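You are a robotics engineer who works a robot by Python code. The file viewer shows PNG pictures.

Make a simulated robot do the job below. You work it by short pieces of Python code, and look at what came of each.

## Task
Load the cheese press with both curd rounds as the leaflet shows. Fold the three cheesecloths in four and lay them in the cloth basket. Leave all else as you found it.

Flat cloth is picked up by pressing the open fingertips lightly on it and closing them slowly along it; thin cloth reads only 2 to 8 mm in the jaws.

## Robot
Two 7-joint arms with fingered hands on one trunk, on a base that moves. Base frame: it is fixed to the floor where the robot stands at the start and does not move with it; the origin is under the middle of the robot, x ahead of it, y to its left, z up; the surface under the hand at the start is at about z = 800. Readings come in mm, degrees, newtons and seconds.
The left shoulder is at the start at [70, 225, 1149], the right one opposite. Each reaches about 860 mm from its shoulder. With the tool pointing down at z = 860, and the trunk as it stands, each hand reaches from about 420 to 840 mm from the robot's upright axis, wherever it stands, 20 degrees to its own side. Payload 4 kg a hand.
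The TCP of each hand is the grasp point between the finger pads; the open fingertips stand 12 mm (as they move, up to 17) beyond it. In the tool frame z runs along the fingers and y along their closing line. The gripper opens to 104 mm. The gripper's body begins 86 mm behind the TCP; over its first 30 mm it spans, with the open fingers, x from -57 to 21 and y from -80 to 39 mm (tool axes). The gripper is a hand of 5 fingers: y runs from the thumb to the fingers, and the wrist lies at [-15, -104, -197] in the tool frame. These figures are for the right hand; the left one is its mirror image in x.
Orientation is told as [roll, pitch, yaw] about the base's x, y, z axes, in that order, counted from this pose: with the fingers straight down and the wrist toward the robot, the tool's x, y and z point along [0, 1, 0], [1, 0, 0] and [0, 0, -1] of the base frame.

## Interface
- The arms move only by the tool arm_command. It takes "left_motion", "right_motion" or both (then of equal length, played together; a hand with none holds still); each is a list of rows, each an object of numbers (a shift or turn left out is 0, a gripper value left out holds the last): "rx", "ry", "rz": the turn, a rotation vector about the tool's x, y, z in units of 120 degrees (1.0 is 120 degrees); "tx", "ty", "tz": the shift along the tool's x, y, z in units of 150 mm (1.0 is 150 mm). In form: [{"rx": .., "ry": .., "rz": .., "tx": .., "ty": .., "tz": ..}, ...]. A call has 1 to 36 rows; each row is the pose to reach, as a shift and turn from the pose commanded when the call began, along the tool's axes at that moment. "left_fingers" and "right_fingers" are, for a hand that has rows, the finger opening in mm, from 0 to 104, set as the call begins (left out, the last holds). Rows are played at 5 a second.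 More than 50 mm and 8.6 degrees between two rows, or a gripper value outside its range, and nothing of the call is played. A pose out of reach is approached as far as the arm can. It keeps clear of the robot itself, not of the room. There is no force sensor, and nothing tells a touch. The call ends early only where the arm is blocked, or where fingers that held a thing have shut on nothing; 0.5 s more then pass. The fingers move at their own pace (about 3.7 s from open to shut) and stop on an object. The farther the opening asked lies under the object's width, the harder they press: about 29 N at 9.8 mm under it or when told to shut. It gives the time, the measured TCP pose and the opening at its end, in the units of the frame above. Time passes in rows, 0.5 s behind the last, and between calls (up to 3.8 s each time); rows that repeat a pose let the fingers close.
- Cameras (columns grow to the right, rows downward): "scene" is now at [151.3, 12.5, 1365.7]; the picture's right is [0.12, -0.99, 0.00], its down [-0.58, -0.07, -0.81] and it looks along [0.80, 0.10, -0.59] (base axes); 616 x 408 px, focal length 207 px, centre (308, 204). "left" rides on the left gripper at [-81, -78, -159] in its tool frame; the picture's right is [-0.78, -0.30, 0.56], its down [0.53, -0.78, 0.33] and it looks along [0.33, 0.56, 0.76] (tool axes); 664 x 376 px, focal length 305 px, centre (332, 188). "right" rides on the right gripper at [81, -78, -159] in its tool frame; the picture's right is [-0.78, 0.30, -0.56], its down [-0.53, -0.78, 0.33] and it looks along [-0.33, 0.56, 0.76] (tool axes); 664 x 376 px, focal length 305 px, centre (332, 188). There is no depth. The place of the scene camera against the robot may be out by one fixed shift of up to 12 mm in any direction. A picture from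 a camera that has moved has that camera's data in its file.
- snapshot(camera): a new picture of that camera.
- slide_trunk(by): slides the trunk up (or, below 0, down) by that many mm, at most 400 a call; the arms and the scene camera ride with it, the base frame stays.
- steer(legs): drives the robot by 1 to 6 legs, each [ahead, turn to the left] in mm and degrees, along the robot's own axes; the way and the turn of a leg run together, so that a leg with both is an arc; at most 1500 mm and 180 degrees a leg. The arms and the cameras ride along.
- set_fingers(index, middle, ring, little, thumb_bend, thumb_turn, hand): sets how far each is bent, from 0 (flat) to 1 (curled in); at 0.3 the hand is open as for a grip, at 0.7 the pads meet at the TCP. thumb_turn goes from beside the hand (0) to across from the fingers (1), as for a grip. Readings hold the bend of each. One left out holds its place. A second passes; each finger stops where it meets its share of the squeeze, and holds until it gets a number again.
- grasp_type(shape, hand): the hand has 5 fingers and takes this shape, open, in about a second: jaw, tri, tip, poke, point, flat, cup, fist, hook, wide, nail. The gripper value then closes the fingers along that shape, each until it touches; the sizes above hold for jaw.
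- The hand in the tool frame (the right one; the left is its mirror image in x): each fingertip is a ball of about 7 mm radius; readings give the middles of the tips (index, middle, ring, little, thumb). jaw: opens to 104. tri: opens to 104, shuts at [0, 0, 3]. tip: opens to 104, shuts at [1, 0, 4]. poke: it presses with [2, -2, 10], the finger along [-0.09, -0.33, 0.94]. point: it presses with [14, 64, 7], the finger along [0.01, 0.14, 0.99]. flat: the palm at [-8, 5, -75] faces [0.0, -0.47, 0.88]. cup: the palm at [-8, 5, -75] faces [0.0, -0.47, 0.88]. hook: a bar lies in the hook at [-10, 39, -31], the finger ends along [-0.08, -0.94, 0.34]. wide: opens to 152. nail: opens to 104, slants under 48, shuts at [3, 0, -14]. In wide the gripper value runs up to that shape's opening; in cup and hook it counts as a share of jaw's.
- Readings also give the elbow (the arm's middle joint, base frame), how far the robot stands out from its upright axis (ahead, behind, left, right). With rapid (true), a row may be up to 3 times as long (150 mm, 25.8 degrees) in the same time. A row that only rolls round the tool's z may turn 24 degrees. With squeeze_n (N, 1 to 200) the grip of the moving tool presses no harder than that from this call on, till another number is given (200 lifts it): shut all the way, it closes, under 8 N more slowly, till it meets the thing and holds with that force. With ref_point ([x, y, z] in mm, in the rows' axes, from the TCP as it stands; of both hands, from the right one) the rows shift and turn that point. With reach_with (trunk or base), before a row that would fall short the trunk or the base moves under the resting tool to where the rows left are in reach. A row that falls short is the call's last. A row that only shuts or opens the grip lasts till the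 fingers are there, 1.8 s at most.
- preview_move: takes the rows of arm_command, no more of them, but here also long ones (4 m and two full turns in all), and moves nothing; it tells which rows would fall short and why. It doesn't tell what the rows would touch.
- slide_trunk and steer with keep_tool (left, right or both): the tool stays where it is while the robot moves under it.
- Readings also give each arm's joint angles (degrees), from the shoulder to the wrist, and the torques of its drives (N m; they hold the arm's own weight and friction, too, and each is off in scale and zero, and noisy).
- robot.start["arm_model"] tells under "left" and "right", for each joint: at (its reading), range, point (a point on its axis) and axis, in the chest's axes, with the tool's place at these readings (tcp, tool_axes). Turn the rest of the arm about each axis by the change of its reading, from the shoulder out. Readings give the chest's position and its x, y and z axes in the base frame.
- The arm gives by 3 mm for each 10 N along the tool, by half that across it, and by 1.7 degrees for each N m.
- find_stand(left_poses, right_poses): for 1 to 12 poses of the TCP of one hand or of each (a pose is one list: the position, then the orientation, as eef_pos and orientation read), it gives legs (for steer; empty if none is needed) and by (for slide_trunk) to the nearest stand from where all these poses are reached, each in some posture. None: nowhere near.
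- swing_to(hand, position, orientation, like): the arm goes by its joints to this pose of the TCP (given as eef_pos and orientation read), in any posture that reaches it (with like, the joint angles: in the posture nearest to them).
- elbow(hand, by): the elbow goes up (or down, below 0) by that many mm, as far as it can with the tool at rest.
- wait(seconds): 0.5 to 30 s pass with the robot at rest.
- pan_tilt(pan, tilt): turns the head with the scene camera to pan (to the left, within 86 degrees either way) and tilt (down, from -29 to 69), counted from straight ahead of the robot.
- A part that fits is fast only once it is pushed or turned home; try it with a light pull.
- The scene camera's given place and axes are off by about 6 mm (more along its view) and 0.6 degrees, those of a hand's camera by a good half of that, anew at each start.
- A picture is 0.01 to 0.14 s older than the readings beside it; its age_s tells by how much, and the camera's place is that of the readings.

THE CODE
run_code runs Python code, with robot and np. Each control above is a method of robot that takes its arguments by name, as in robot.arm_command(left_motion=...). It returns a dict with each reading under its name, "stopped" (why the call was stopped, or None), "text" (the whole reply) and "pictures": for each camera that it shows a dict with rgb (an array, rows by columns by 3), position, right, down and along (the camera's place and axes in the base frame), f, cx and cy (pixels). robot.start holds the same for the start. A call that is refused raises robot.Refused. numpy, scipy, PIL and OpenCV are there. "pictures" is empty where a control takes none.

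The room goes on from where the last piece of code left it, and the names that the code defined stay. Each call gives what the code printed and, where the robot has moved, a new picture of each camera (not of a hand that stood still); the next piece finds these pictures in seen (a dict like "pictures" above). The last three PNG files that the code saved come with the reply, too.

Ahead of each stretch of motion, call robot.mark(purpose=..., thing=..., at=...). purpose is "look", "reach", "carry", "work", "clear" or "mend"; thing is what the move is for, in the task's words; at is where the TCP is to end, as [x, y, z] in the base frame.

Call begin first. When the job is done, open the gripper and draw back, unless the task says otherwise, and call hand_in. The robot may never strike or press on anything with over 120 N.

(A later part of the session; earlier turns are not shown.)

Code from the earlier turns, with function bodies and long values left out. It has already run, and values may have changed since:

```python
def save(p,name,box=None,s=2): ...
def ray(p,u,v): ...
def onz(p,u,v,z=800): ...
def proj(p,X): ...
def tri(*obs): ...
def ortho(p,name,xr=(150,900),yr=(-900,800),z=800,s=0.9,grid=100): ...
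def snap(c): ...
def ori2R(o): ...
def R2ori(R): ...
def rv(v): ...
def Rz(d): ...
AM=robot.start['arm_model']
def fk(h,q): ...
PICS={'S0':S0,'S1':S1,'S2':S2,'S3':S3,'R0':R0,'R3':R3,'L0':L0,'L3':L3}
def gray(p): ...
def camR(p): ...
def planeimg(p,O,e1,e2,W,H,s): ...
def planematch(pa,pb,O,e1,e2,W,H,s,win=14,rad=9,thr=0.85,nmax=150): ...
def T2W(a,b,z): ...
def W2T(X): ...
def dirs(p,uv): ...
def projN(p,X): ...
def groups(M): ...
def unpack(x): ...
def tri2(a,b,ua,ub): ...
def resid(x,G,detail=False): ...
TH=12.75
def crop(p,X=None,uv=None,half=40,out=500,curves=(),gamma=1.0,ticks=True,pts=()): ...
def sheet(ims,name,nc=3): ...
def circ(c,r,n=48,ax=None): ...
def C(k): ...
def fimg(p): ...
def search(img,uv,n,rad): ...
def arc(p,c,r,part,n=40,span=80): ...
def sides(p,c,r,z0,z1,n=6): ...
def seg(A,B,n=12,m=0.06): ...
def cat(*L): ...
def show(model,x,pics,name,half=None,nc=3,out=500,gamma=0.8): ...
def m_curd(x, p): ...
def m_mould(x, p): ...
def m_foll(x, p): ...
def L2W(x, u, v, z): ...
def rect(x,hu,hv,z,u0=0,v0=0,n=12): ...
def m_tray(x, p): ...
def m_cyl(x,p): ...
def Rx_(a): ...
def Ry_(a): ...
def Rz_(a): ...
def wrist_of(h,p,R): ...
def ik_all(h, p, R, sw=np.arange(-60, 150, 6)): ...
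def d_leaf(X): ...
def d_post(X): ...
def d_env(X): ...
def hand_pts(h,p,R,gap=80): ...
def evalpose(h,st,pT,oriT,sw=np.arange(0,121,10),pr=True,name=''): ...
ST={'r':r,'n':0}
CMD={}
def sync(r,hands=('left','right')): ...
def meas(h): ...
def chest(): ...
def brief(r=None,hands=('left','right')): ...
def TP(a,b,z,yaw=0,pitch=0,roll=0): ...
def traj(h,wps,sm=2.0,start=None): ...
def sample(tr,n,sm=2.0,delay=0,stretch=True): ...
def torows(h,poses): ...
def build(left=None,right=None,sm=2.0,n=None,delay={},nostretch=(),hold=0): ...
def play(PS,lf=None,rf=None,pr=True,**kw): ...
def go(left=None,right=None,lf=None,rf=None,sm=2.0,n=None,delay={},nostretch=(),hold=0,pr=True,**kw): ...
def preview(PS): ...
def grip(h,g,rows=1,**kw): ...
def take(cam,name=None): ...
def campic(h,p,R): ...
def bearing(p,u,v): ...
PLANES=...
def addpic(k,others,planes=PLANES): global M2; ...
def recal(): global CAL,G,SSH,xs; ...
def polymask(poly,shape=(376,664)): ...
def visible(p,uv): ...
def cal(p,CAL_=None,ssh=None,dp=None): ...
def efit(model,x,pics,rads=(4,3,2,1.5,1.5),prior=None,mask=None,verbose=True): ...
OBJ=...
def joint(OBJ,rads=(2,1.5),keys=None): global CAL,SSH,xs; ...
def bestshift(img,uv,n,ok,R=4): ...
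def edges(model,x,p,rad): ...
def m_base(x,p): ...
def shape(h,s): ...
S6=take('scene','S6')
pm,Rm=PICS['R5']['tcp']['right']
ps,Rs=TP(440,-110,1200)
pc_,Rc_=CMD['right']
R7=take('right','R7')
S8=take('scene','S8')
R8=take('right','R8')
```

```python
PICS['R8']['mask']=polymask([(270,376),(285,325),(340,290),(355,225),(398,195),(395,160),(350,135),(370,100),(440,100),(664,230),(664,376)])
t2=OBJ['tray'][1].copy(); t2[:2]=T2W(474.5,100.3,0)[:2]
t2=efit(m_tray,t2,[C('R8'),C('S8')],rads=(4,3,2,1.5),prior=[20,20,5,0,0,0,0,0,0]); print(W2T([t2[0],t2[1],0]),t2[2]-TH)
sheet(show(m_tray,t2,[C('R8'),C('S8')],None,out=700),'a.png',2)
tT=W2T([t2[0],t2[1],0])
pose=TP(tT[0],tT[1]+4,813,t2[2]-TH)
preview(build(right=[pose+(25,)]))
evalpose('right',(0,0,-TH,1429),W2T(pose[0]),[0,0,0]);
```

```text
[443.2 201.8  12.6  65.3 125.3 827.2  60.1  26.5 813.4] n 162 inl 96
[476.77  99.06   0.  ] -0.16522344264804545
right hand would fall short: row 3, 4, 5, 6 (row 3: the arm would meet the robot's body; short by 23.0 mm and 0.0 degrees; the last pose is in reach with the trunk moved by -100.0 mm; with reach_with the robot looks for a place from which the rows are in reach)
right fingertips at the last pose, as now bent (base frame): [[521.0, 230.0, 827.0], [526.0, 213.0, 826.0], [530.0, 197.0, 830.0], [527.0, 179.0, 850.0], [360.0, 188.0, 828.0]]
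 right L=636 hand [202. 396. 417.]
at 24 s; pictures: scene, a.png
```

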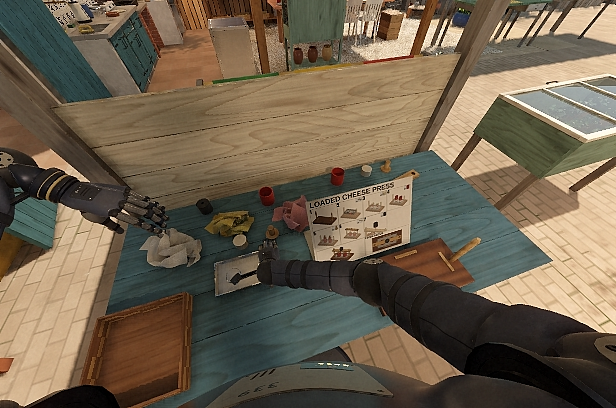

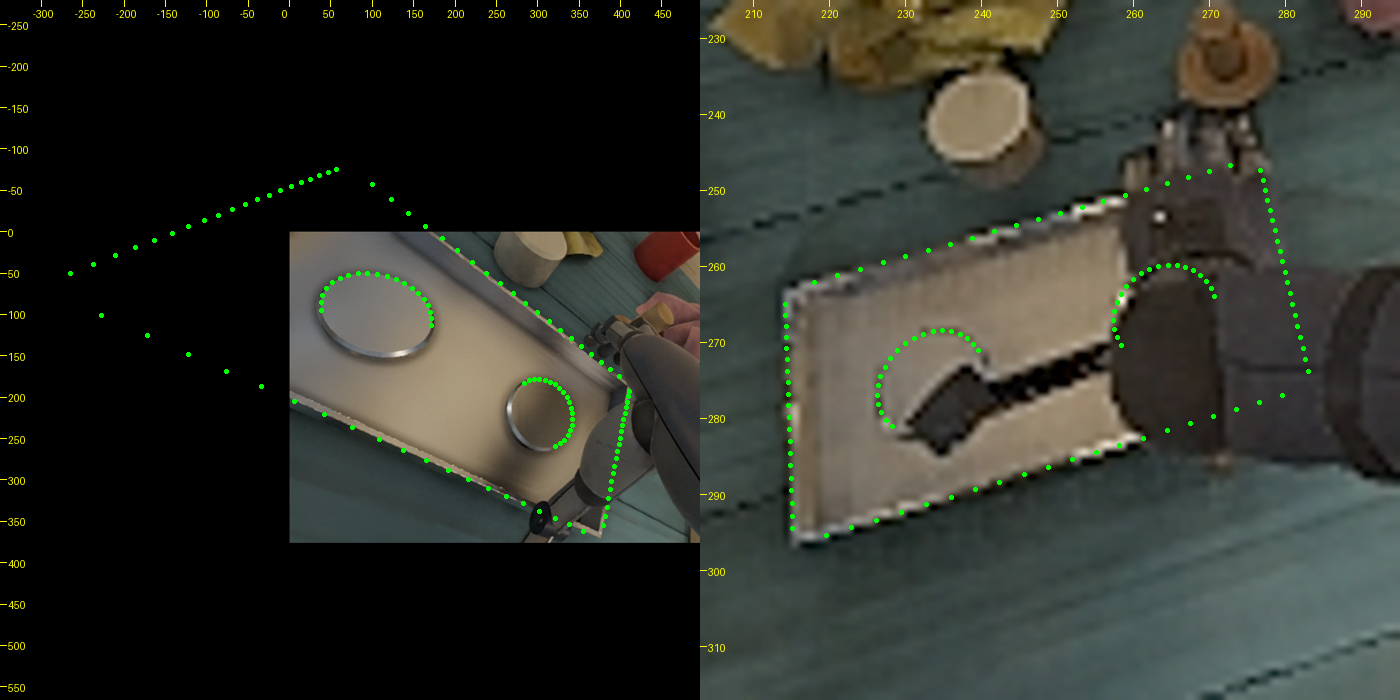

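```python
robot.mark(purpose="mend", thing="drip tray, which has shifted", at=pose[0].tolist())
def trunk(by,keep=None):
    old={h:(meas(h),CMD[h]) for h in AM}
    r_=robot.slide_trunk(by=by,keep_tool=keep) if keep else robot.slide_trunk(by=by)
    sync(r_); brief(r_); return r_
trunk(-125,'right')
PS=build(right=[pose+(25,)]); txt=robot.preview_move(right_motion=torows('right',PS['right']))['text']; print(txt)
if 'every row' in txt: play(PS)
```

```text
t 26.9 chest [0.2, 0.2, 1304.6] hd 0.00
left T [ 489.7  269.6 1065.7] oriT [  -0.1  -12.1 -111.8] err [0. 0. 0.] gap 103.7 q [  24   62  -10   89  114 -104  -82] elbT [ 263  468 1166]
right T [472.   23.3 813.9] oriT [0.  0.  0.2] err [0. 0. 0.] gap 151.7 q [ 43   1 -88  80   7 -71  76] elbT [ 242 -271 1064]
every row is in reach
right fingertips at the last pose, as now bent (base frame): [[520.0, 229.0, 826.0], [525.0, 212.0, 825.0], [530.0, 196.0, 829.0], [526.0, 178.0, 849.0], [359.0, 187.0, 827.0]]
t 28.4 chest [0.2, 0.3, 1304.0] hd 0.00
right T [475.8 103.3 812.3] oriT [ 0.   0.2 -0.4] err [-0.9  0.3 -0.7] gap 151.7 q [ 42 -13 -89  65   6 -71  78] elbT [ 247 -189 1069]
at 28 s; pictures: scene, right, left
```

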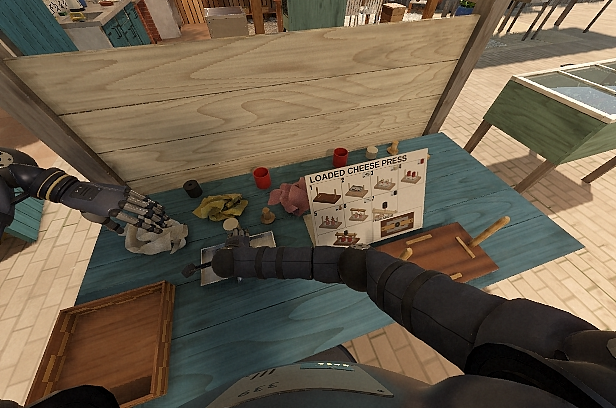

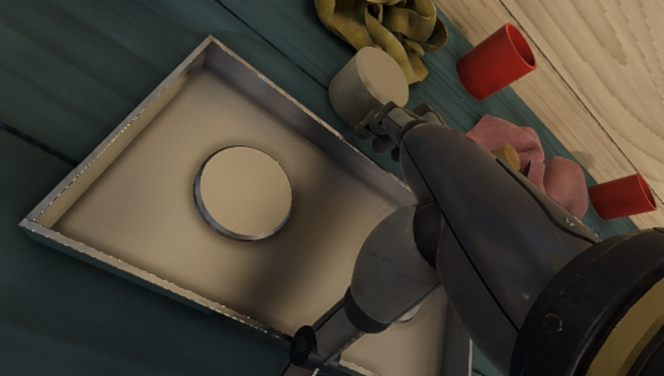

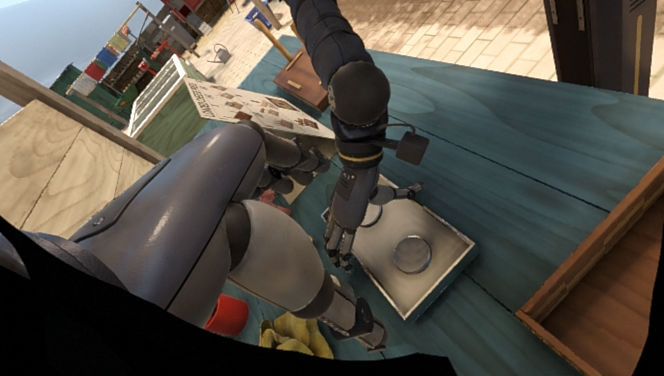

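```python
R9=take('right','R9'); L9=take('left','L9'); PICS['R9']['mask']=PICS['R8']['mask']
t3=efit(m_tray,t2,[C('R9')],rads=(-4,2,1.5),prior=[20,20,5,0,0,0,0,0,0]); print(W2T([t3[0],t3[1],0]),t3[2]-TH)
if np.linalg.norm(t3[:2]-t2[:2])<4:
    robot.mark(purpose="reach", thing="drip tray of the cheese press", at=pose[0].tolist())
    grip('right',112,rows=2,squeeze_n=30)
    print(ST['r']['right_fingertips'],ST['r']['right_bend'])
```

```text
[443.2 201.8  12.5  65.3 125.3 827.2  60.1  26.5 813.4] n 58 inl 49
[476.85  98.99   0.  ] -0.2589493710382982
t 29.7 chest [-0.7, -0.1, 1304.0] hd 0.00
right T [474.8 103.4 813.5] oriT [ 0.1  0.2 -0.3] err [-2.   0.3  0.5] gap 126.1 q [ 42 -13 -89  65   6 -71  78] elbT [ 247 -190 1069]
[[6.5, 72.0, -6.3], [-11.1, 71.0, -3.1], [-28.4, 70.3, -5.6], [-42.8, 61.9, -21.9], [0.5, -72.7, -4.8]] [0.22, 0.24, 0.22, 0.24, 0.0, 1.0]
at 30 s; pictures: scene, right
```

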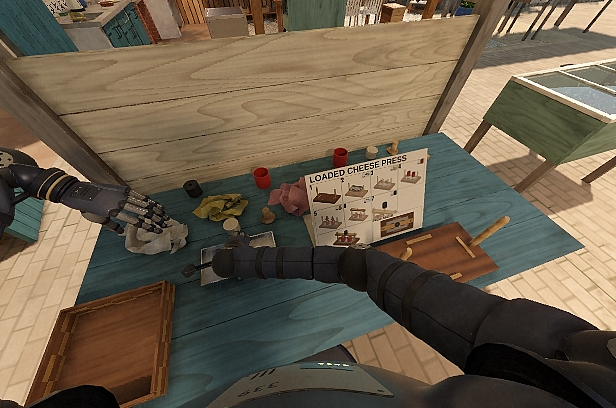

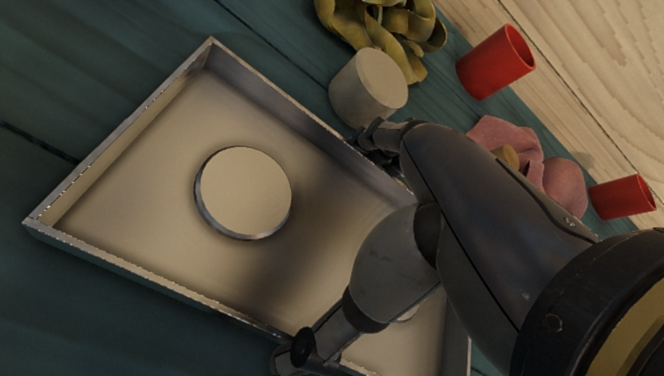

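```python
robot.mark(purpose="carry", thing="drip tray", at=T2W(270,-509,842).tolist())
pg,Rg=meas('right')
go(right=[TP(474,98,850,-0.2)+(14,)],sm=2)
R10=take('right','R10'); L10=take('left','L10'); S10=take('scene','S10')
def m_tray6(x,p): # centre xyz (rim), rotvec deg
    R=rv(np.radians(x[3:6]))@Rz(TH); c=np.array(x[:3]); f=lambda u,v,z:c+R@np.array([u,v,z],float)
    cs=[f(su*65.3,sv*125.3,0) for su,sv in((1,1),(1,-1),(-1,-1),(-1,1))]
    L=[seg(cs[i],cs[(i+1)%4],26) for i in range(4)]
    for s in(-1,1):
        cc=f(0,s*60.1,-13.8); A,D=arc(p,cc,26.5,'far',span=100); Rt=rv(np.radians(x[3:6]))
        L.append(((A-cc)@Rt.T+cc,D@Rt.T))
    return cat(*L)
PICS['R10']['mask']=polymask([(262,376),(270,335),(340,285),(355,225),(398,195),(345,150),(350,115),(440,105),(664,230),(664,376)])
p1,R1=meas('right'); x6=np.r_[np.array([t3[0],t3[1],827.2])+p1-pg,0,0,-0.3]
x6=efit(m_tray6,x6,[C('R10'),C('L10')],rads=(-5,3,2,1.5),prior=[10,10,10,5,5,5])
print('in tool',R1.T@(x6[:3]-p1), 'rot in table frame',Rz(-TH)@x6[3:])
sheet(show(m_tray6,x6,[C('R10'),C('L10')],None,out=700),'a.png',2)
```

```text
t 31.2 chest [0.4, 0.5, 1304.0] hd 0.00
right T [473.7  98.  849.2] oriT [ 0.   0.2 -0.4] err [-0.3 -0.  -0.8] gap 125.0 q [ 44 -11 -87  73   8 -77  76] elbT [ 253 -204 1074]
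[442.5 195.7 861.9  -1.5  -0.1  -0.3] n 174 inl 108
in tool [ -4.75   1.08 -12.74] rot in table frame [-1.5   0.21 -0.31]
at 31 s; pictures: scene, right, a.png
```

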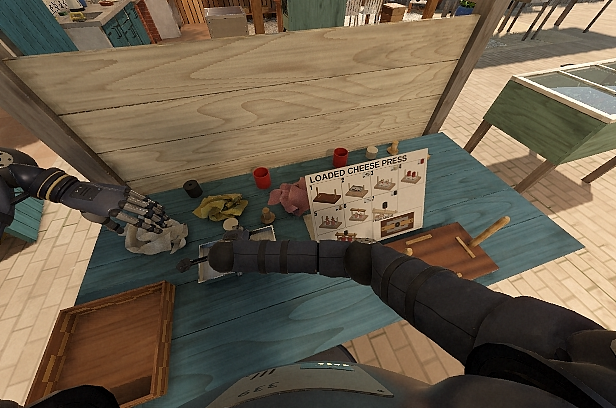

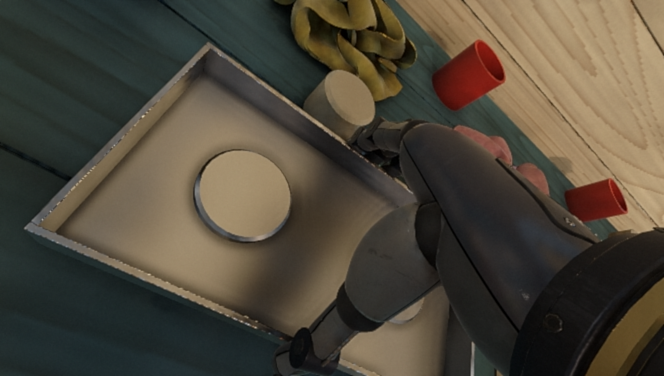

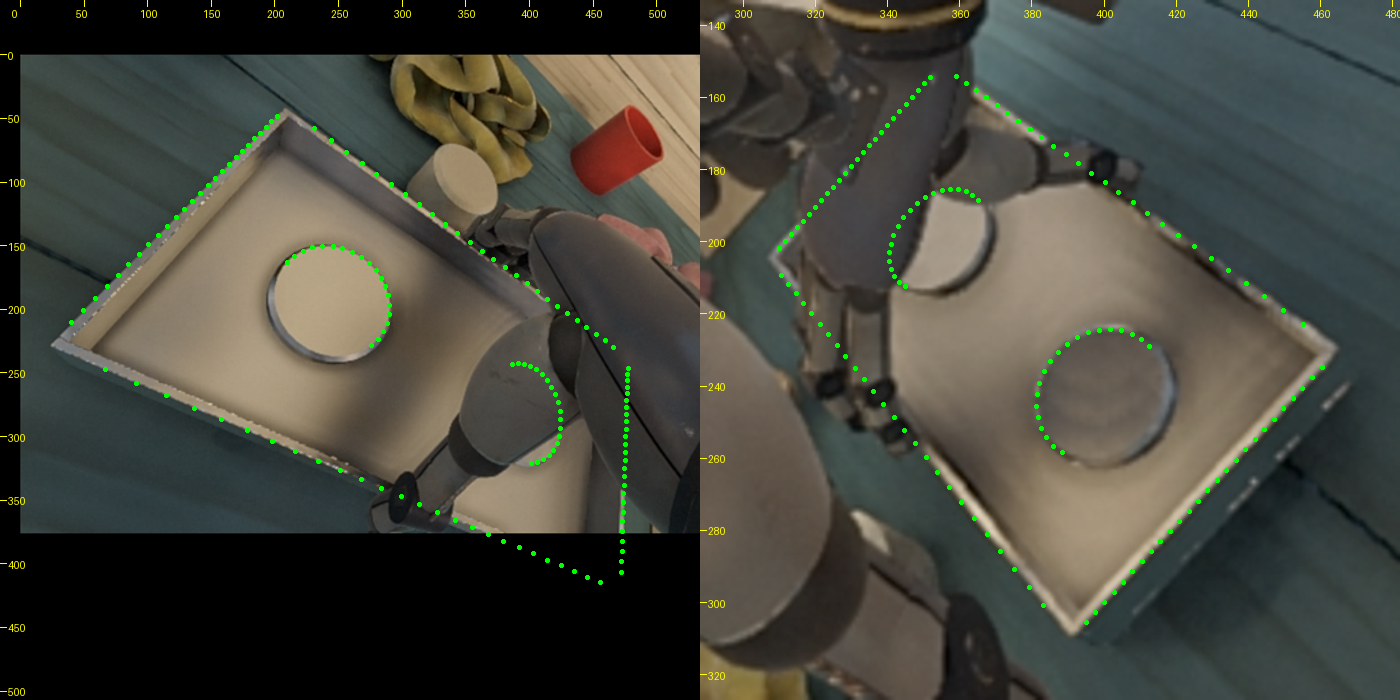

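```python
trunk(120)
wp=[TP(400,-60,1042,0,0,0),TP(385,-330,1042,0,0,0.7),TP(290,-500,1042,0,0,1.3),TP(269.3,-508.2,1010,0.2,0,1.3)+(25,),TP(269.3,-508.2,890,0.2,0,1.3)+(32,)]
PS=build(right=wp); txt=robot.preview_move(right_motion=torows('right',PS['right']))['text']; print(txt,len(PS['right']))
for p,R in PS['right'][::2]: print(np.round(W2T(p)),end=' ')
if 'every row' in txt:
    play(PS)
    r_=robot.pan_tilt(pan=-42,tilt=58); ST['r']=r_
```

```text
t 33.3 chest [0.6, 0.7, 1424.1] hd 0.00
left T [ 490.1  270.5 1184.4] oriT [  -0.1  -12.1 -111.7] err [0. 0. 0.] gap 103.7 q [  24   62  -10   89  114 -104  -82] elbT [ 262  467 1285]
right T [473.2  98.5 968.3] oriT [ 0.   0.2 -0.4] err [0. 0. 0.] gap 124.2 q [ 44 -11 -87  73   8 -77  76] elbT [ 254 -204 1195]
every row is in reach
right fingertips at the last pose, as now bent (base frame): [[442.0, -416.0, 894.0], [445.0, -432.0, 892.0], [448.0, -448.0, 895.0], [445.0, -466.0, 911.0], [305.0, -452.0, 895.0]] 23
[469.  89. 973.] [ 441.   28. 1001.] [ 409.  -44. 1033.] [ 396. -124. 1042.] [ 392. -209. 1042.] [ 387. -293. 1042.] [ 362. -372. 1042.] [ 320. -445. 1042.] [ 284. -500. 1030.] [ 269. -508.  982.] [ 269. -508.  921.] [ 269. -508.  890.] t 38.4 chest [0.5, -0.4, 1424.6] hd 0.00
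right T [ 269.4 -509.2  890.3] oriT [ 1.2 -0.1  0.1] err [ 0.1 -1.   0.3] gap 123.9 q [ 17  77 -72  93 -13  -7  89] elbT [ -19 -551 1337]
at 40 s; pictures: scene, right, left
```

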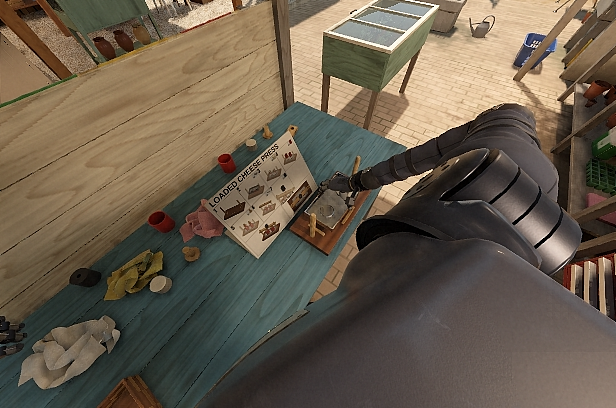

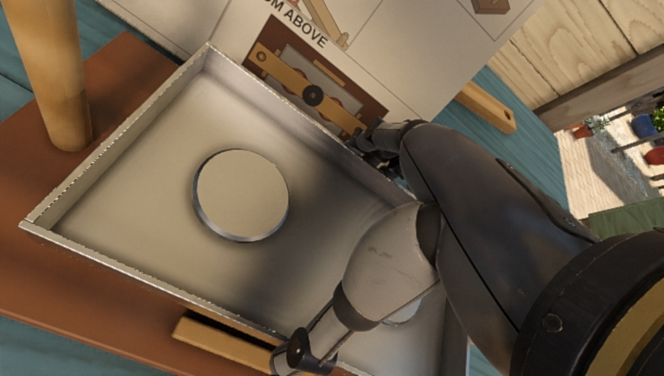

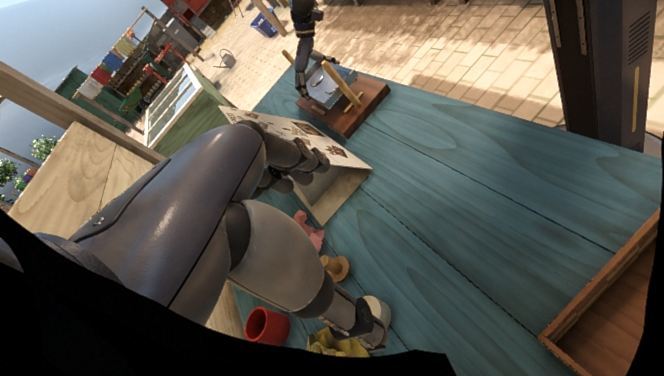

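```python
R11=take('right','R11'); L11=take('left','L11'); S11=take('scene','S11')
p2,R2=meas('right')
PICS['R11']['mask']=PICS['R10']['mask']
x6b=np.r_[p2+R2@(R1.T@(x6[:3]-p1)),0,0,0.2]
x6b=efit(m_tray6,x6b,[C('R11')],rads=(-5,3,2,1.5),prior=[5,5,5,3,3,3])
print('in tool',R2.T@(x6b[:3]-p2), 'rot',Rz(-TH)@x6b[3:],'T',W2T(x6b[:3]))
traypoly=[(15,225),(207,36),(430,200),(480,376),(335,376)]
pb=C('R11'); pb['mask']=np.maximum(PICS['R10']['mask'],polymask(traypoly))
def m_base2(x,p):
    A=m_base(x,p)
    s=1
    return cat(A,arc(p,L2W(x,0,x[10],x[5]),x[11],'near'),seg(L2W(x,-x[6]-x[8],x[13],x[9]),L2W(x,-x[6]+x[8],x[13],x[9]),5,0.15))
b11=efit(m_base2,OBJ['base'][1],[pb],rads=(-5,3,2,1.5),prior=[5,5,0.3]+[0]*12); print(W2T([b11[0],b11[1],0]))
im=crop(pb,uv=(240,200),half=240,out=1200,pts=np.vstack([m_base2(b11,pb)[0],m_tray6(x6b,pb)[0]]),gamma=0.8); im.crop((0,100,1200,1050)).save('a.png')
sheet([crop(C('S11'),X=x6b[:3],half=45,out=700,pts=np.vstack([m_base2(b11,C('S11'))[0],m_tray6(x6b,C('S11'))[0]]),gamma=0.8),crop(C('L11'),X=x6b[:3],half=55,out=700,gamma=0.8)],'b.png',2)
```

```text
[ 376.6 -441.3  901.6    0.5    0.2   -0.3] n 68 inl 54
in tool [ -3.76   0.26 -11.59] rot [ 0.57  0.08 -0.29] T [ 269.95 -513.49  901.61]
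[ 376.8 -439.5   12.5   95.2  189.4  829.3   72.7  132.7    5.9  838.
  160.8   10.4  999.9   49.7   39.6] n 59 inl 34
[ 270.56 -511.85    0.  ]
at 40 s; pictures: a.png, b.png
```

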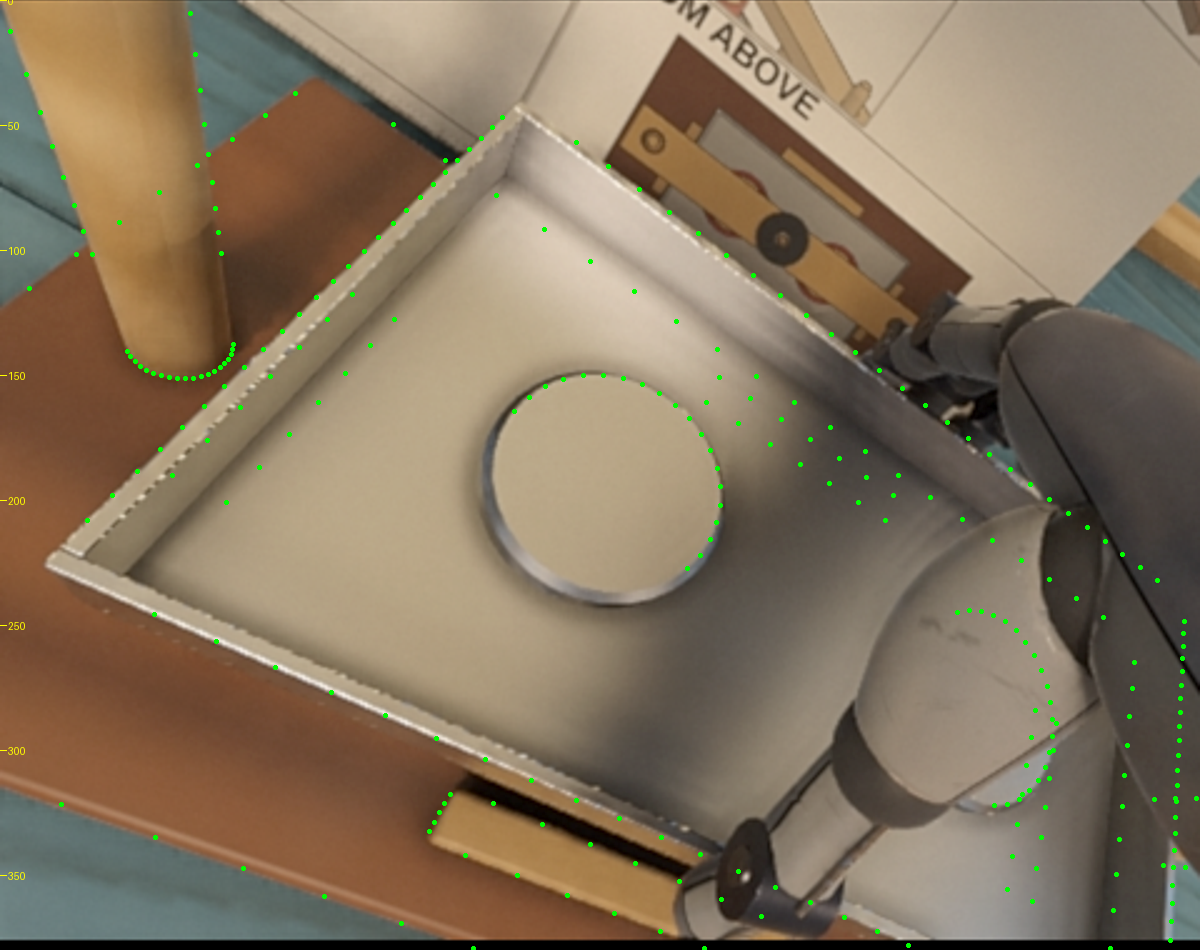

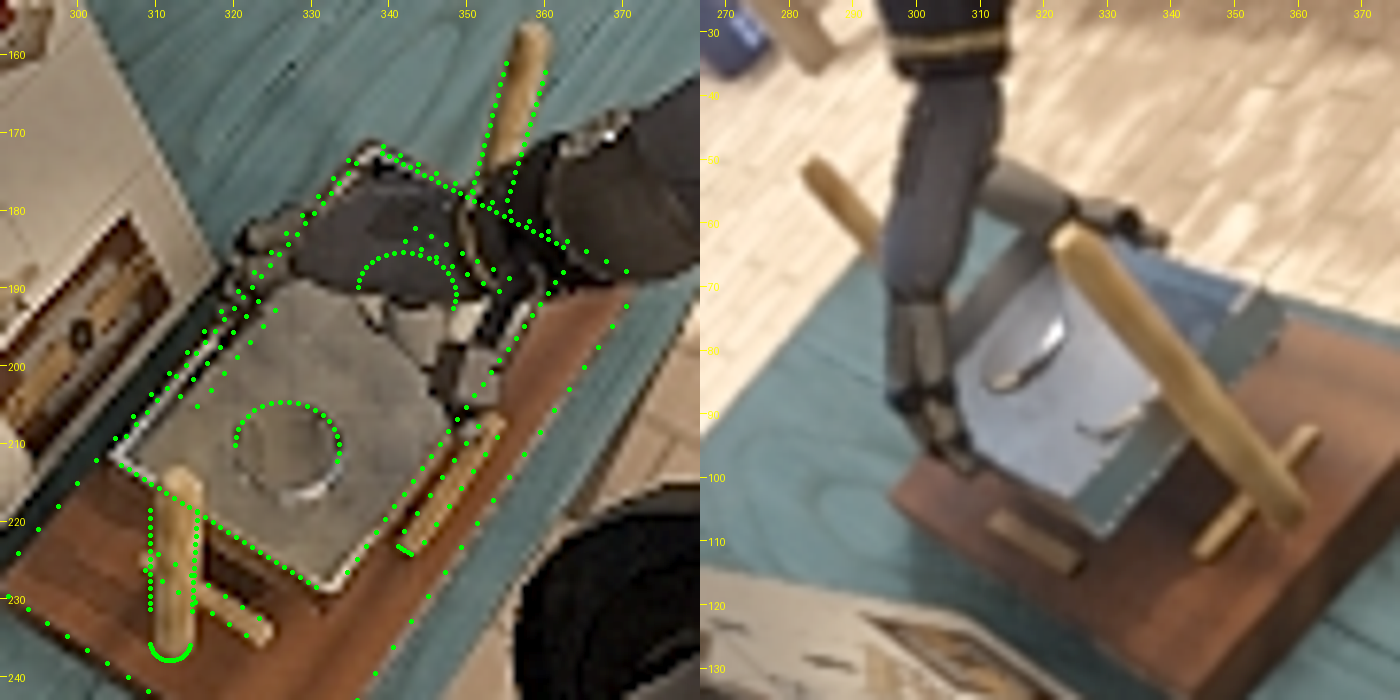

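```python
def rel(h,da=0,db=0,dz=0,yaw=0,pitch=0,roll=0,base_=None):
    p,R=base_ or CMD[h]
    Q=Rz(TH)@rv(np.radians([roll,pitch,yaw]))@Rz(-TH)
    return (p+T2W(da,db,dz),Q@R)
go(right=[rel('right',0.5,1.3,-28,0.15,0,-0.5)+(14,),rel('right',0.5,1.3,-46,0.15,0,-0.5)+(6,)],sm=1.5)
print(ST['r']['right_fingertips'],ST['r']['right_joint torques'])
R12=take('right','R12'); PICS['R12']['mask']=PICS['R10']['mask']; p3,R3_=meas('right')
x6c=efit(m_tray6,np.r_[p3+R3_@(R2.T@(x6b[:3]-p2)),0,0,-0.1],[C('R12')],rads=(-5,3,2,1.5),prior=[5,5,5,3,3,3])
print('in tool',R3_.T@(x6c[:3]-p3), 'rot',Rz(-TH)@x6c[3:],'T',W2T(x6c[:3]))
save(R12,'a.png',s=2)
```

```text
t 41.5 chest [0.1, 0.0, 1424.7] hd 0.00
right T [ 270.2 -507.9  845.2] oriT [ 0.8 -0.2  0.6] err [ 0.4 -1.   1.2] gap 123.9 q [ 10  69 -65  84 -18  -4  89] elbT [ -18 -536 1293]
[[7.2, 69.3, -3.7], [-10.1, 68.4, -1.4], [-27.7, 67.9, -4.5], [-42.8, 61.9, -21.9], [0.5, -71.7, -5.1]] [5.75, 14.72, 6.07, 2.36, 0.01, -0.16, 0.06]
[ 376.6 -439.2  856.7    0.2   -0.1    0.1] n 68 inl 59
in tool [ -3.46   0.16 -11.59] rot [ 0.14 -0.1   0.08] T [ 270.34 -511.47  856.74]
at 42 s; pictures: scene, right, a.png
```

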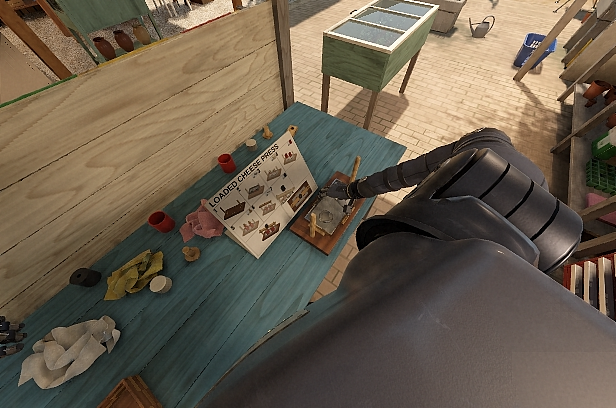

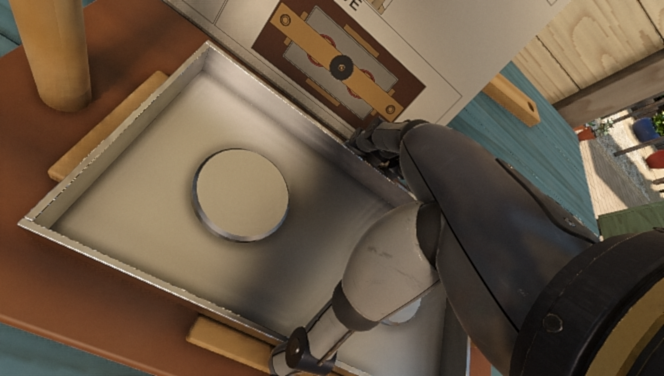

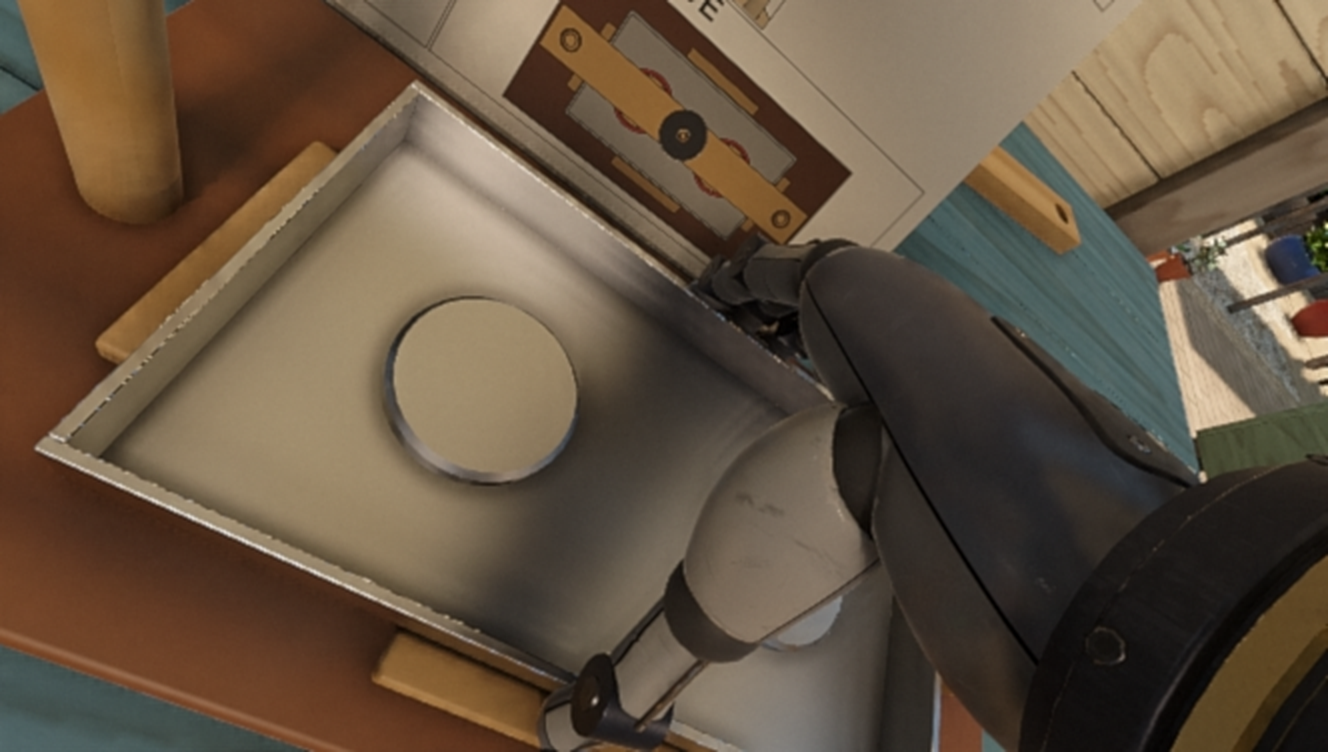

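```python
robot.mark(purpose="clear", thing="drip tray", at=T2W(262,-510,1060).tolist())
go(right=[rel('right',0,0,-1)],rf=146,sm=1,n=4)
R13=take('right','R13'); PICS['R13']['mask']=PICS['R8']['mask']
shape('left','tri'); print(ST['r']['left_fingertips'],ST['r']['left_bend'])
robot.mark(purpose="reach", thing="first curd round", at=T2W(608,115,832).tolist())
PS=build(right=[rel('right',0,0,60)+(25,),TP(255,-515,1070,-10)],left=[TP(570,170,1030,-75),TP(605,115,915,-60)])
txt=robot.preview_move(right_motion=torows('right',PS['right']),left_motion=torows('left',PS['left']))['text']; print(txt)
if 'every row' in txt: play(PS,lf=84); print(ST['r']['left_fingertips'])
for uv in [(561,104),(575,190),(570,290),(520,78),(365,128)]: print(uv,W2T(onz(C('S11'),*uv,0)))
```

```text
t 43.4 chest [0.2, 0.0, 1424.6] hd 0.00
right T [ 270.4 -508.   842.9] oriT [ 0.8 -0.3  0.5] err [ 0.6 -1.1 -0.1] gap 148.5 q [  9  68 -64  83 -19  -4  89] elbT [ -18 -535 1290]
[[-8.2, 57.7, 2.8], [9.1, 58.7, 3.6], [24.7, -7.2, -52.5], [37.3, -9.1, -56.4], [-1.4, -58.5, 2.5]] [0.31, 0.3, 0.93, 0.93, 0.3, 0.97]
every row is in reach
left fingertips at the last pose, as now bent (base frame): [[598.0, 197.0, 913.0], [611.0, 207.0, 912.0], [578.0, 267.0, 968.0], [586.0, 276.0, 973.0], [525.0, 288.0, 914.0]]
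right fingertips at the last pose, as now bent (base frame): [[442.0, -437.0, 1082.0], [442.0, -453.0, 1081.0], [444.0, -470.0, 1084.0], [440.0, -488.0, 1105.0], [281.0, -451.0, 1083.0]]
t 46.8 chest [0.3, -0.1, 1424.3] hd 0.00
left T [604.4 113.2 916. ] oriT [  0.2   0.1 -60.4] err [-0.6 -1.8  1. ] gap 86.1 q [ 24  31 -28  71  63 -54 -45] elbT [ 284  330 1168]
right T [ 255.  -515.9 1070.5] oriT [ 0.1 -0.2 -9.9] err [ 0.  -0.9  0.5] gap 148.5 q [ 26 104 -70 122  27 -18  67] elbT [ -74 -547 1482]
[[-8.9, 48.5, 3.5], [9.3, 48.9, 3.5], [25.2, -6.6, -55.1], [35.5, -8.5, -62.3], [-0.4, -50.1, 3.2]]
(561, 104) [-1112.09 -3997.11     0.  ]
(575, 190) [-1295.57 -2459.93     0.  ]
(570, 290) [-1290.66 -1374.02    -0.  ]
(520, 78) [ -594.01 -4410.42     0.  ]
(365, 128) [  735.35 -2128.07     0.  ]
at 47 s; pictures: scene, right, left
```

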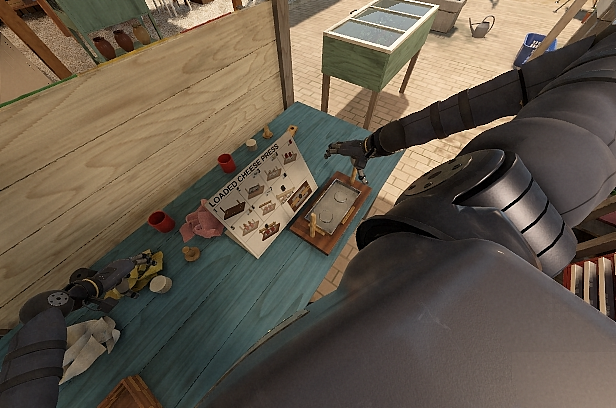

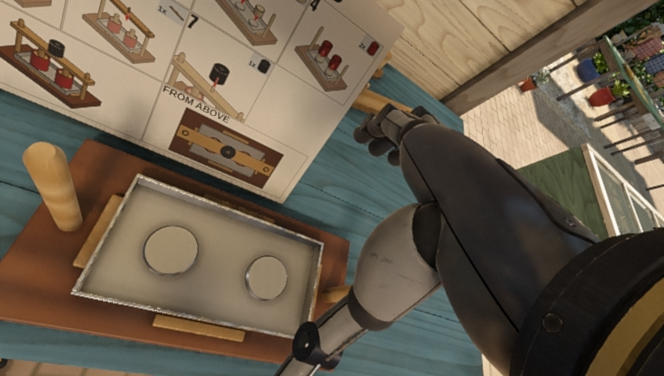

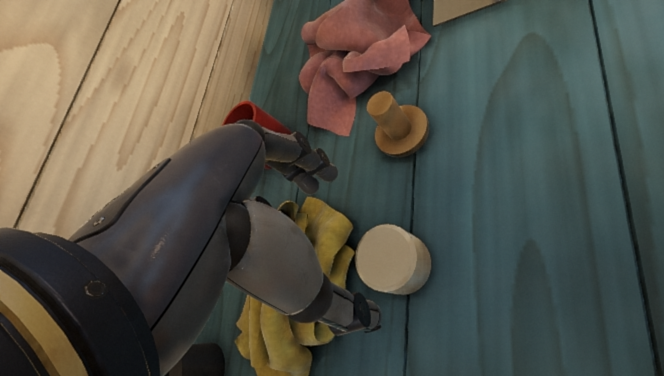

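```python
R14=take('right','R14'); L14=take('left','L14'); S14=take('scene','S14')
PICS['R14']['mask']=PICS['R8']['mask']
HMtri=polymask([(0,215),(68,228),(120,178),(185,130),(245,112),(272,122),(305,128),(340,165),(338,185),(312,200),(285,185),(272,195),(310,225),(332,275),(372,292),(386,305),(384,335),(330,342),(300,325),(228,292),(222,330),(200,376),(0,376)])
PICS['L14']['mask']=HMtri
OBJ['curd1'][2]+=['L14']; OBJ['foll1'][2]+=['L14']
tp=OBJ['tray'][1].copy(); tp[:2]=T2W(270.4,-511.6,0)[:2]; tp[5]+=28; tp[8]+=28
OBJ['trayP']=[m_tray,tp,['R14','S14','R13']]
def m_base3(x,p): # with tray in: outline, posts
    c=[L2W(x,su*x[3],sv*x[4],x[5]) for su,sv in((1,1),(1,-1),(-1,-1),(-1,1))]
    L=[seg(c[0],c[1],20),seg(c[1],c[2],14),seg(c[2],c[3],20),seg(c[3],c[0],14)]
    for s in(-1,1):
        L.append(seg(L2W(x,s*(x[6]+x[8]),-x[13],x[9]),L2W(x,s*(x[6]+x[8]),x[13],x[9]),7,0.1))
        L.append(seg(L2W(x,-x[14],s*(x[7]+x[8]),x[9]),L2W(x,x[14],s*(x[7]+x[8]),x[9]),7,0.1))
        L.append(sides(p,L2W(x,0,s*x[10],0),x[11],x[5]+10,x[12]-25,n=14))
    return cat(*L)
OBJ['base'][2]+=['R14']
addpic('R14',['S0','R0','R3','S14'],{'leaf':PLANES['leaf']})
joint(OBJ,rads=(-4,-2,1.3))
ims=show(m_tray,OBJ['trayP'][1],[C('R14')],None,out=700)+show(m_base,OBJ['base'][1],[C('R14')],None,out=700)+show(m_curd,OBJ['curd1'][1],[C('L14')],None,out=700)
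ims.append(crop(C('R14'),uv=(280,70),half=110,out=700,gamma=0.8))
sheet(ims,'a.png',2)
```

```text
R14 S0 [40]; R14 R0 [31]; R14 R3 [52]; R14 S14 [52]; [ 3.96  1.17 -0.89 -0.06 -0.39  0.01]
[-2.82  4.26 -1.99 -0.15  0.37 -0.34]
[ 1.43  3.84 -0.74 -0.3   0.05  0.23]
[-1.4   0.95 -5.17]
[ 12.91 953.34  12.86  29.93 469.13]
sd
[1.12 0.76 1.23 0.06 0.06 0.06 1.03 0.91 1.34 0.06 0.05 0.06]
L0 [-0.3  -0.18 -0.22  0.03 -0.01 -0.03]
L14 [ 0.04  0.29  0.05 -0.02  0.01 -0.01]
L3 [ 0.1   0.05  0.01  0.   -0.   -0.02]
L4 [ 0.01  0.06  0.12 -0.04  0.05  0.  ]
R0 [-0.07 -0.14  0.11 -0.01 -0.    0.02]
R13 [ 0.11  0.36  0.02 -0.01  0.01 -0.02]
R14 [-0.02 -0.05 -0.16 -0.    0.01  0.03]
R3 [ 0.04 -0.12 -0.03 -0.   -0.01  0.01]
R5 [-0.12  0.    0.34 -0.   -0.01  0.01]
R6 [ 0.13  0.15 -0.3  -0.01 -0.   -0.01]
S0 [-0.01  0.04 -0.04  0.   -0.01  0.02]
S1 [-0.01  0.02  0.02 -0.   -0.02  0.01]
S14 [ 0.    0.02 -0.03 -0.01  0.   -0.  ]
S2 [ 0.   -0.04 -0.01  0.01  0.02 -0.01]
S3 [ 0.03 -0.02  0.05 -0.    0.   -0.03]
tray [454.7 123.   12.8  65.3 125.2 827.2  60.   26.4 813.5] T [470.6  19.6] sd [0.6 0.5]
base [ 376.6 -439.8   12.8   94.9  189.   830.    72.6  132.5    5.9  838.7
  160.    10.2  999.9   49.6   39.6] T [ 270.2 -512.1] sd [0.9 0.8]
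curd1 [566.9 245.8  27.6 840.  803.7] T [607.1 114.6] sd [0.6 0.5]
mould1 [799.6 141.7  33.6 872.  801.8  29.7] T [811.2 -38.3] sd [0.6 0.6]
foll1 [602.6 114.2  28.7 813.6  13.  863.2] T [613.  -21.6] sd [0.6 0.5]
trayP [ 376.1 -439.4   12.8   65.5  125.2  856.5   60.    26.8  842. ] T [ 269.9 -511.5] sd [0.9 0.8]
at 47 s; pictures: a.png
```

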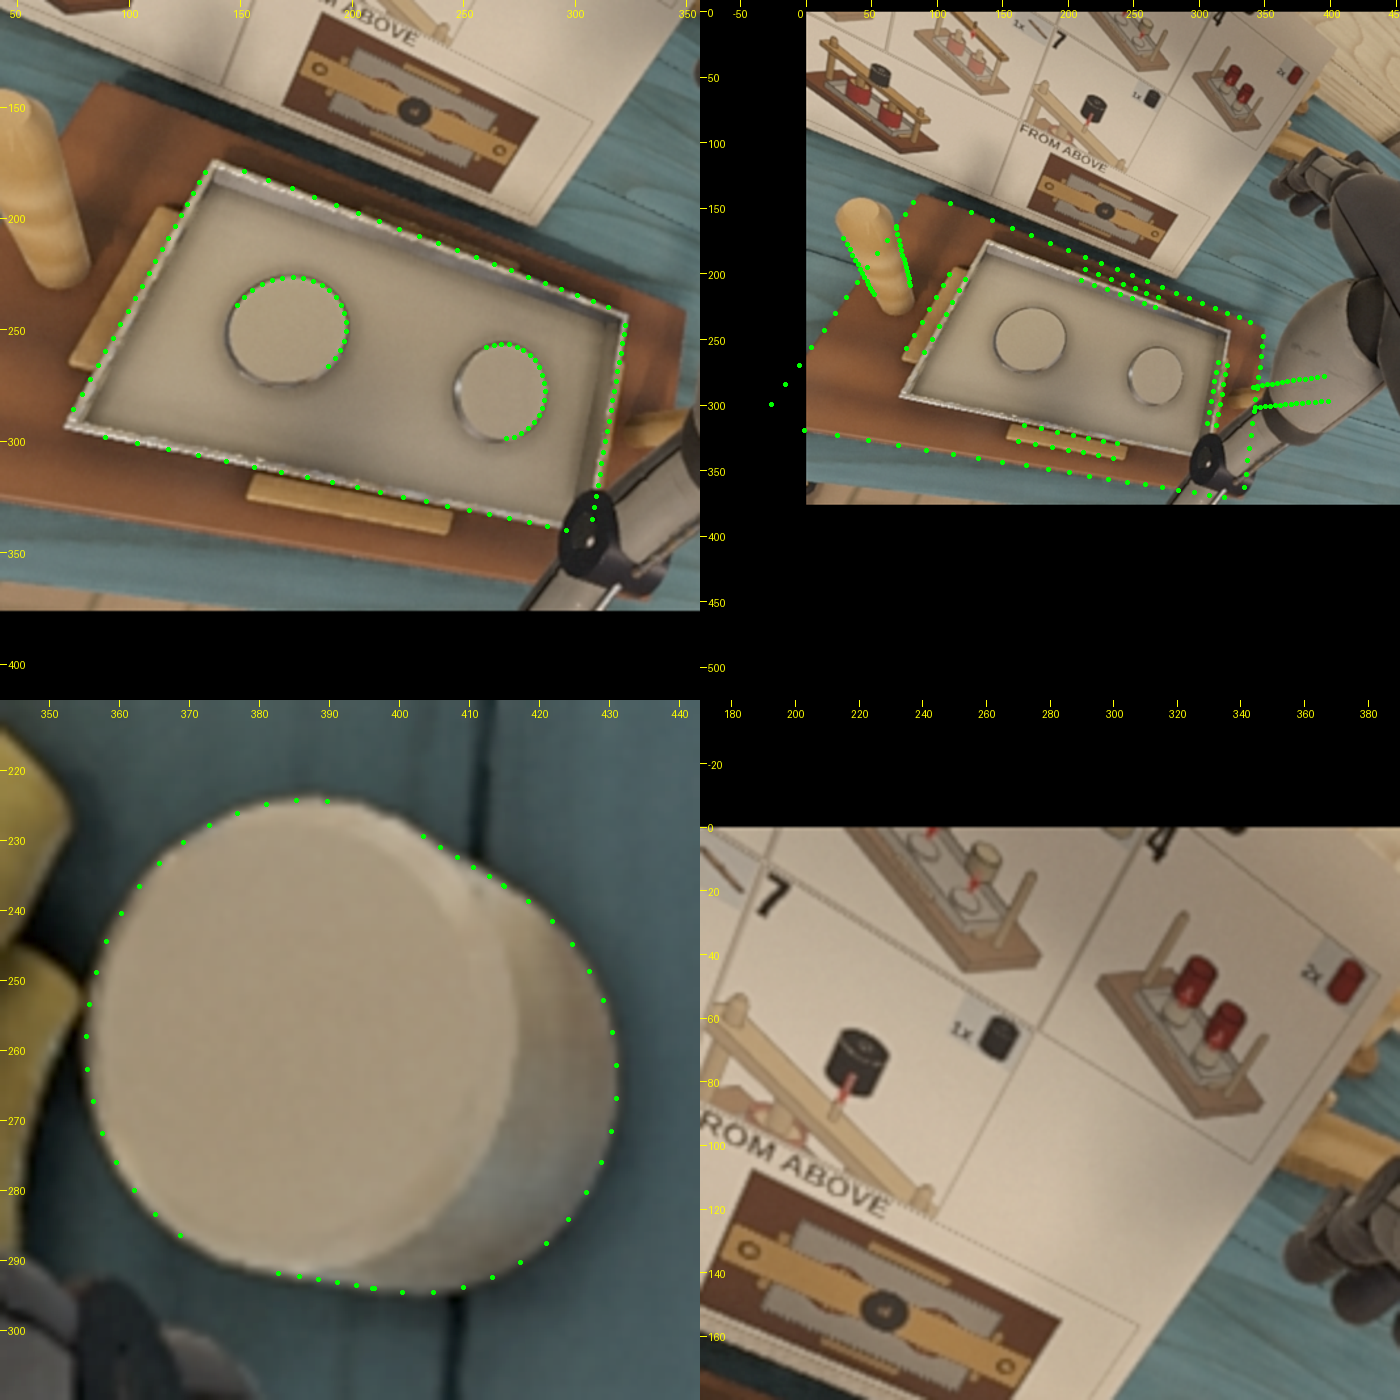

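```python
def resync(h):
    CMD[h]=meas(h)
resync('left')
go(left=[TP(607.1,114.6,870,-60)+(24,),TP(607.1,114.6,830,-60)+(18,)],lf=78)
L15=take('left','L15'); PICS['L15']['mask']=HMtri
c_=efit(m_curd,OBJ['curd1'][1],[C('L15')],rads=(-5,2,1.5),prior=[10,10,0,0,0]); cT=W2T([c_[0],c_[1],0]); print(cT)
show(m_curd,c_,[C('L15')],'a.png',out=600)
if np.hypot(cT[0]-607.1,cT[1]-114.6)<3:
    grip('left',40,rows=2,squeeze_n=14); print(ST['r']['left_fingertips'])
```

```text
t 48.4 chest [0.2, -0.2, 1424.3] hd 0.00
left T [607.  115.  829.6] oriT [ -0.2   0.  -60. ] err [-0.1  0.4 -0.4] gap 76.7 q [ 27  22 -28  48  69 -45 -63] elbT [ 295  284 1157]
[566.7 245.5  27.6 840.  803.7] n 29 inl 29
[606.94 114.37   0.  ]
t 50.1 chest [0.2, -0.2, 1424.3] hd 0.00
left T [607.3 115.1 830. ] oriT [ -0.2  -0.1 -59.9] err [0.2 0.5 0. ] gap 44.6 q [ 27  22 -28  48  69 -45 -63] elbT [ 295  285 1157]
[[-9.4, 29.5, 3.4], [9.1, 28.5, 4.1], [24.8, -6.2, -62.0], [36.2, -7.5, -68.6], [1.2, -32.3, 3.0]]
at 50 s; pictures: scene, left, a.png
```

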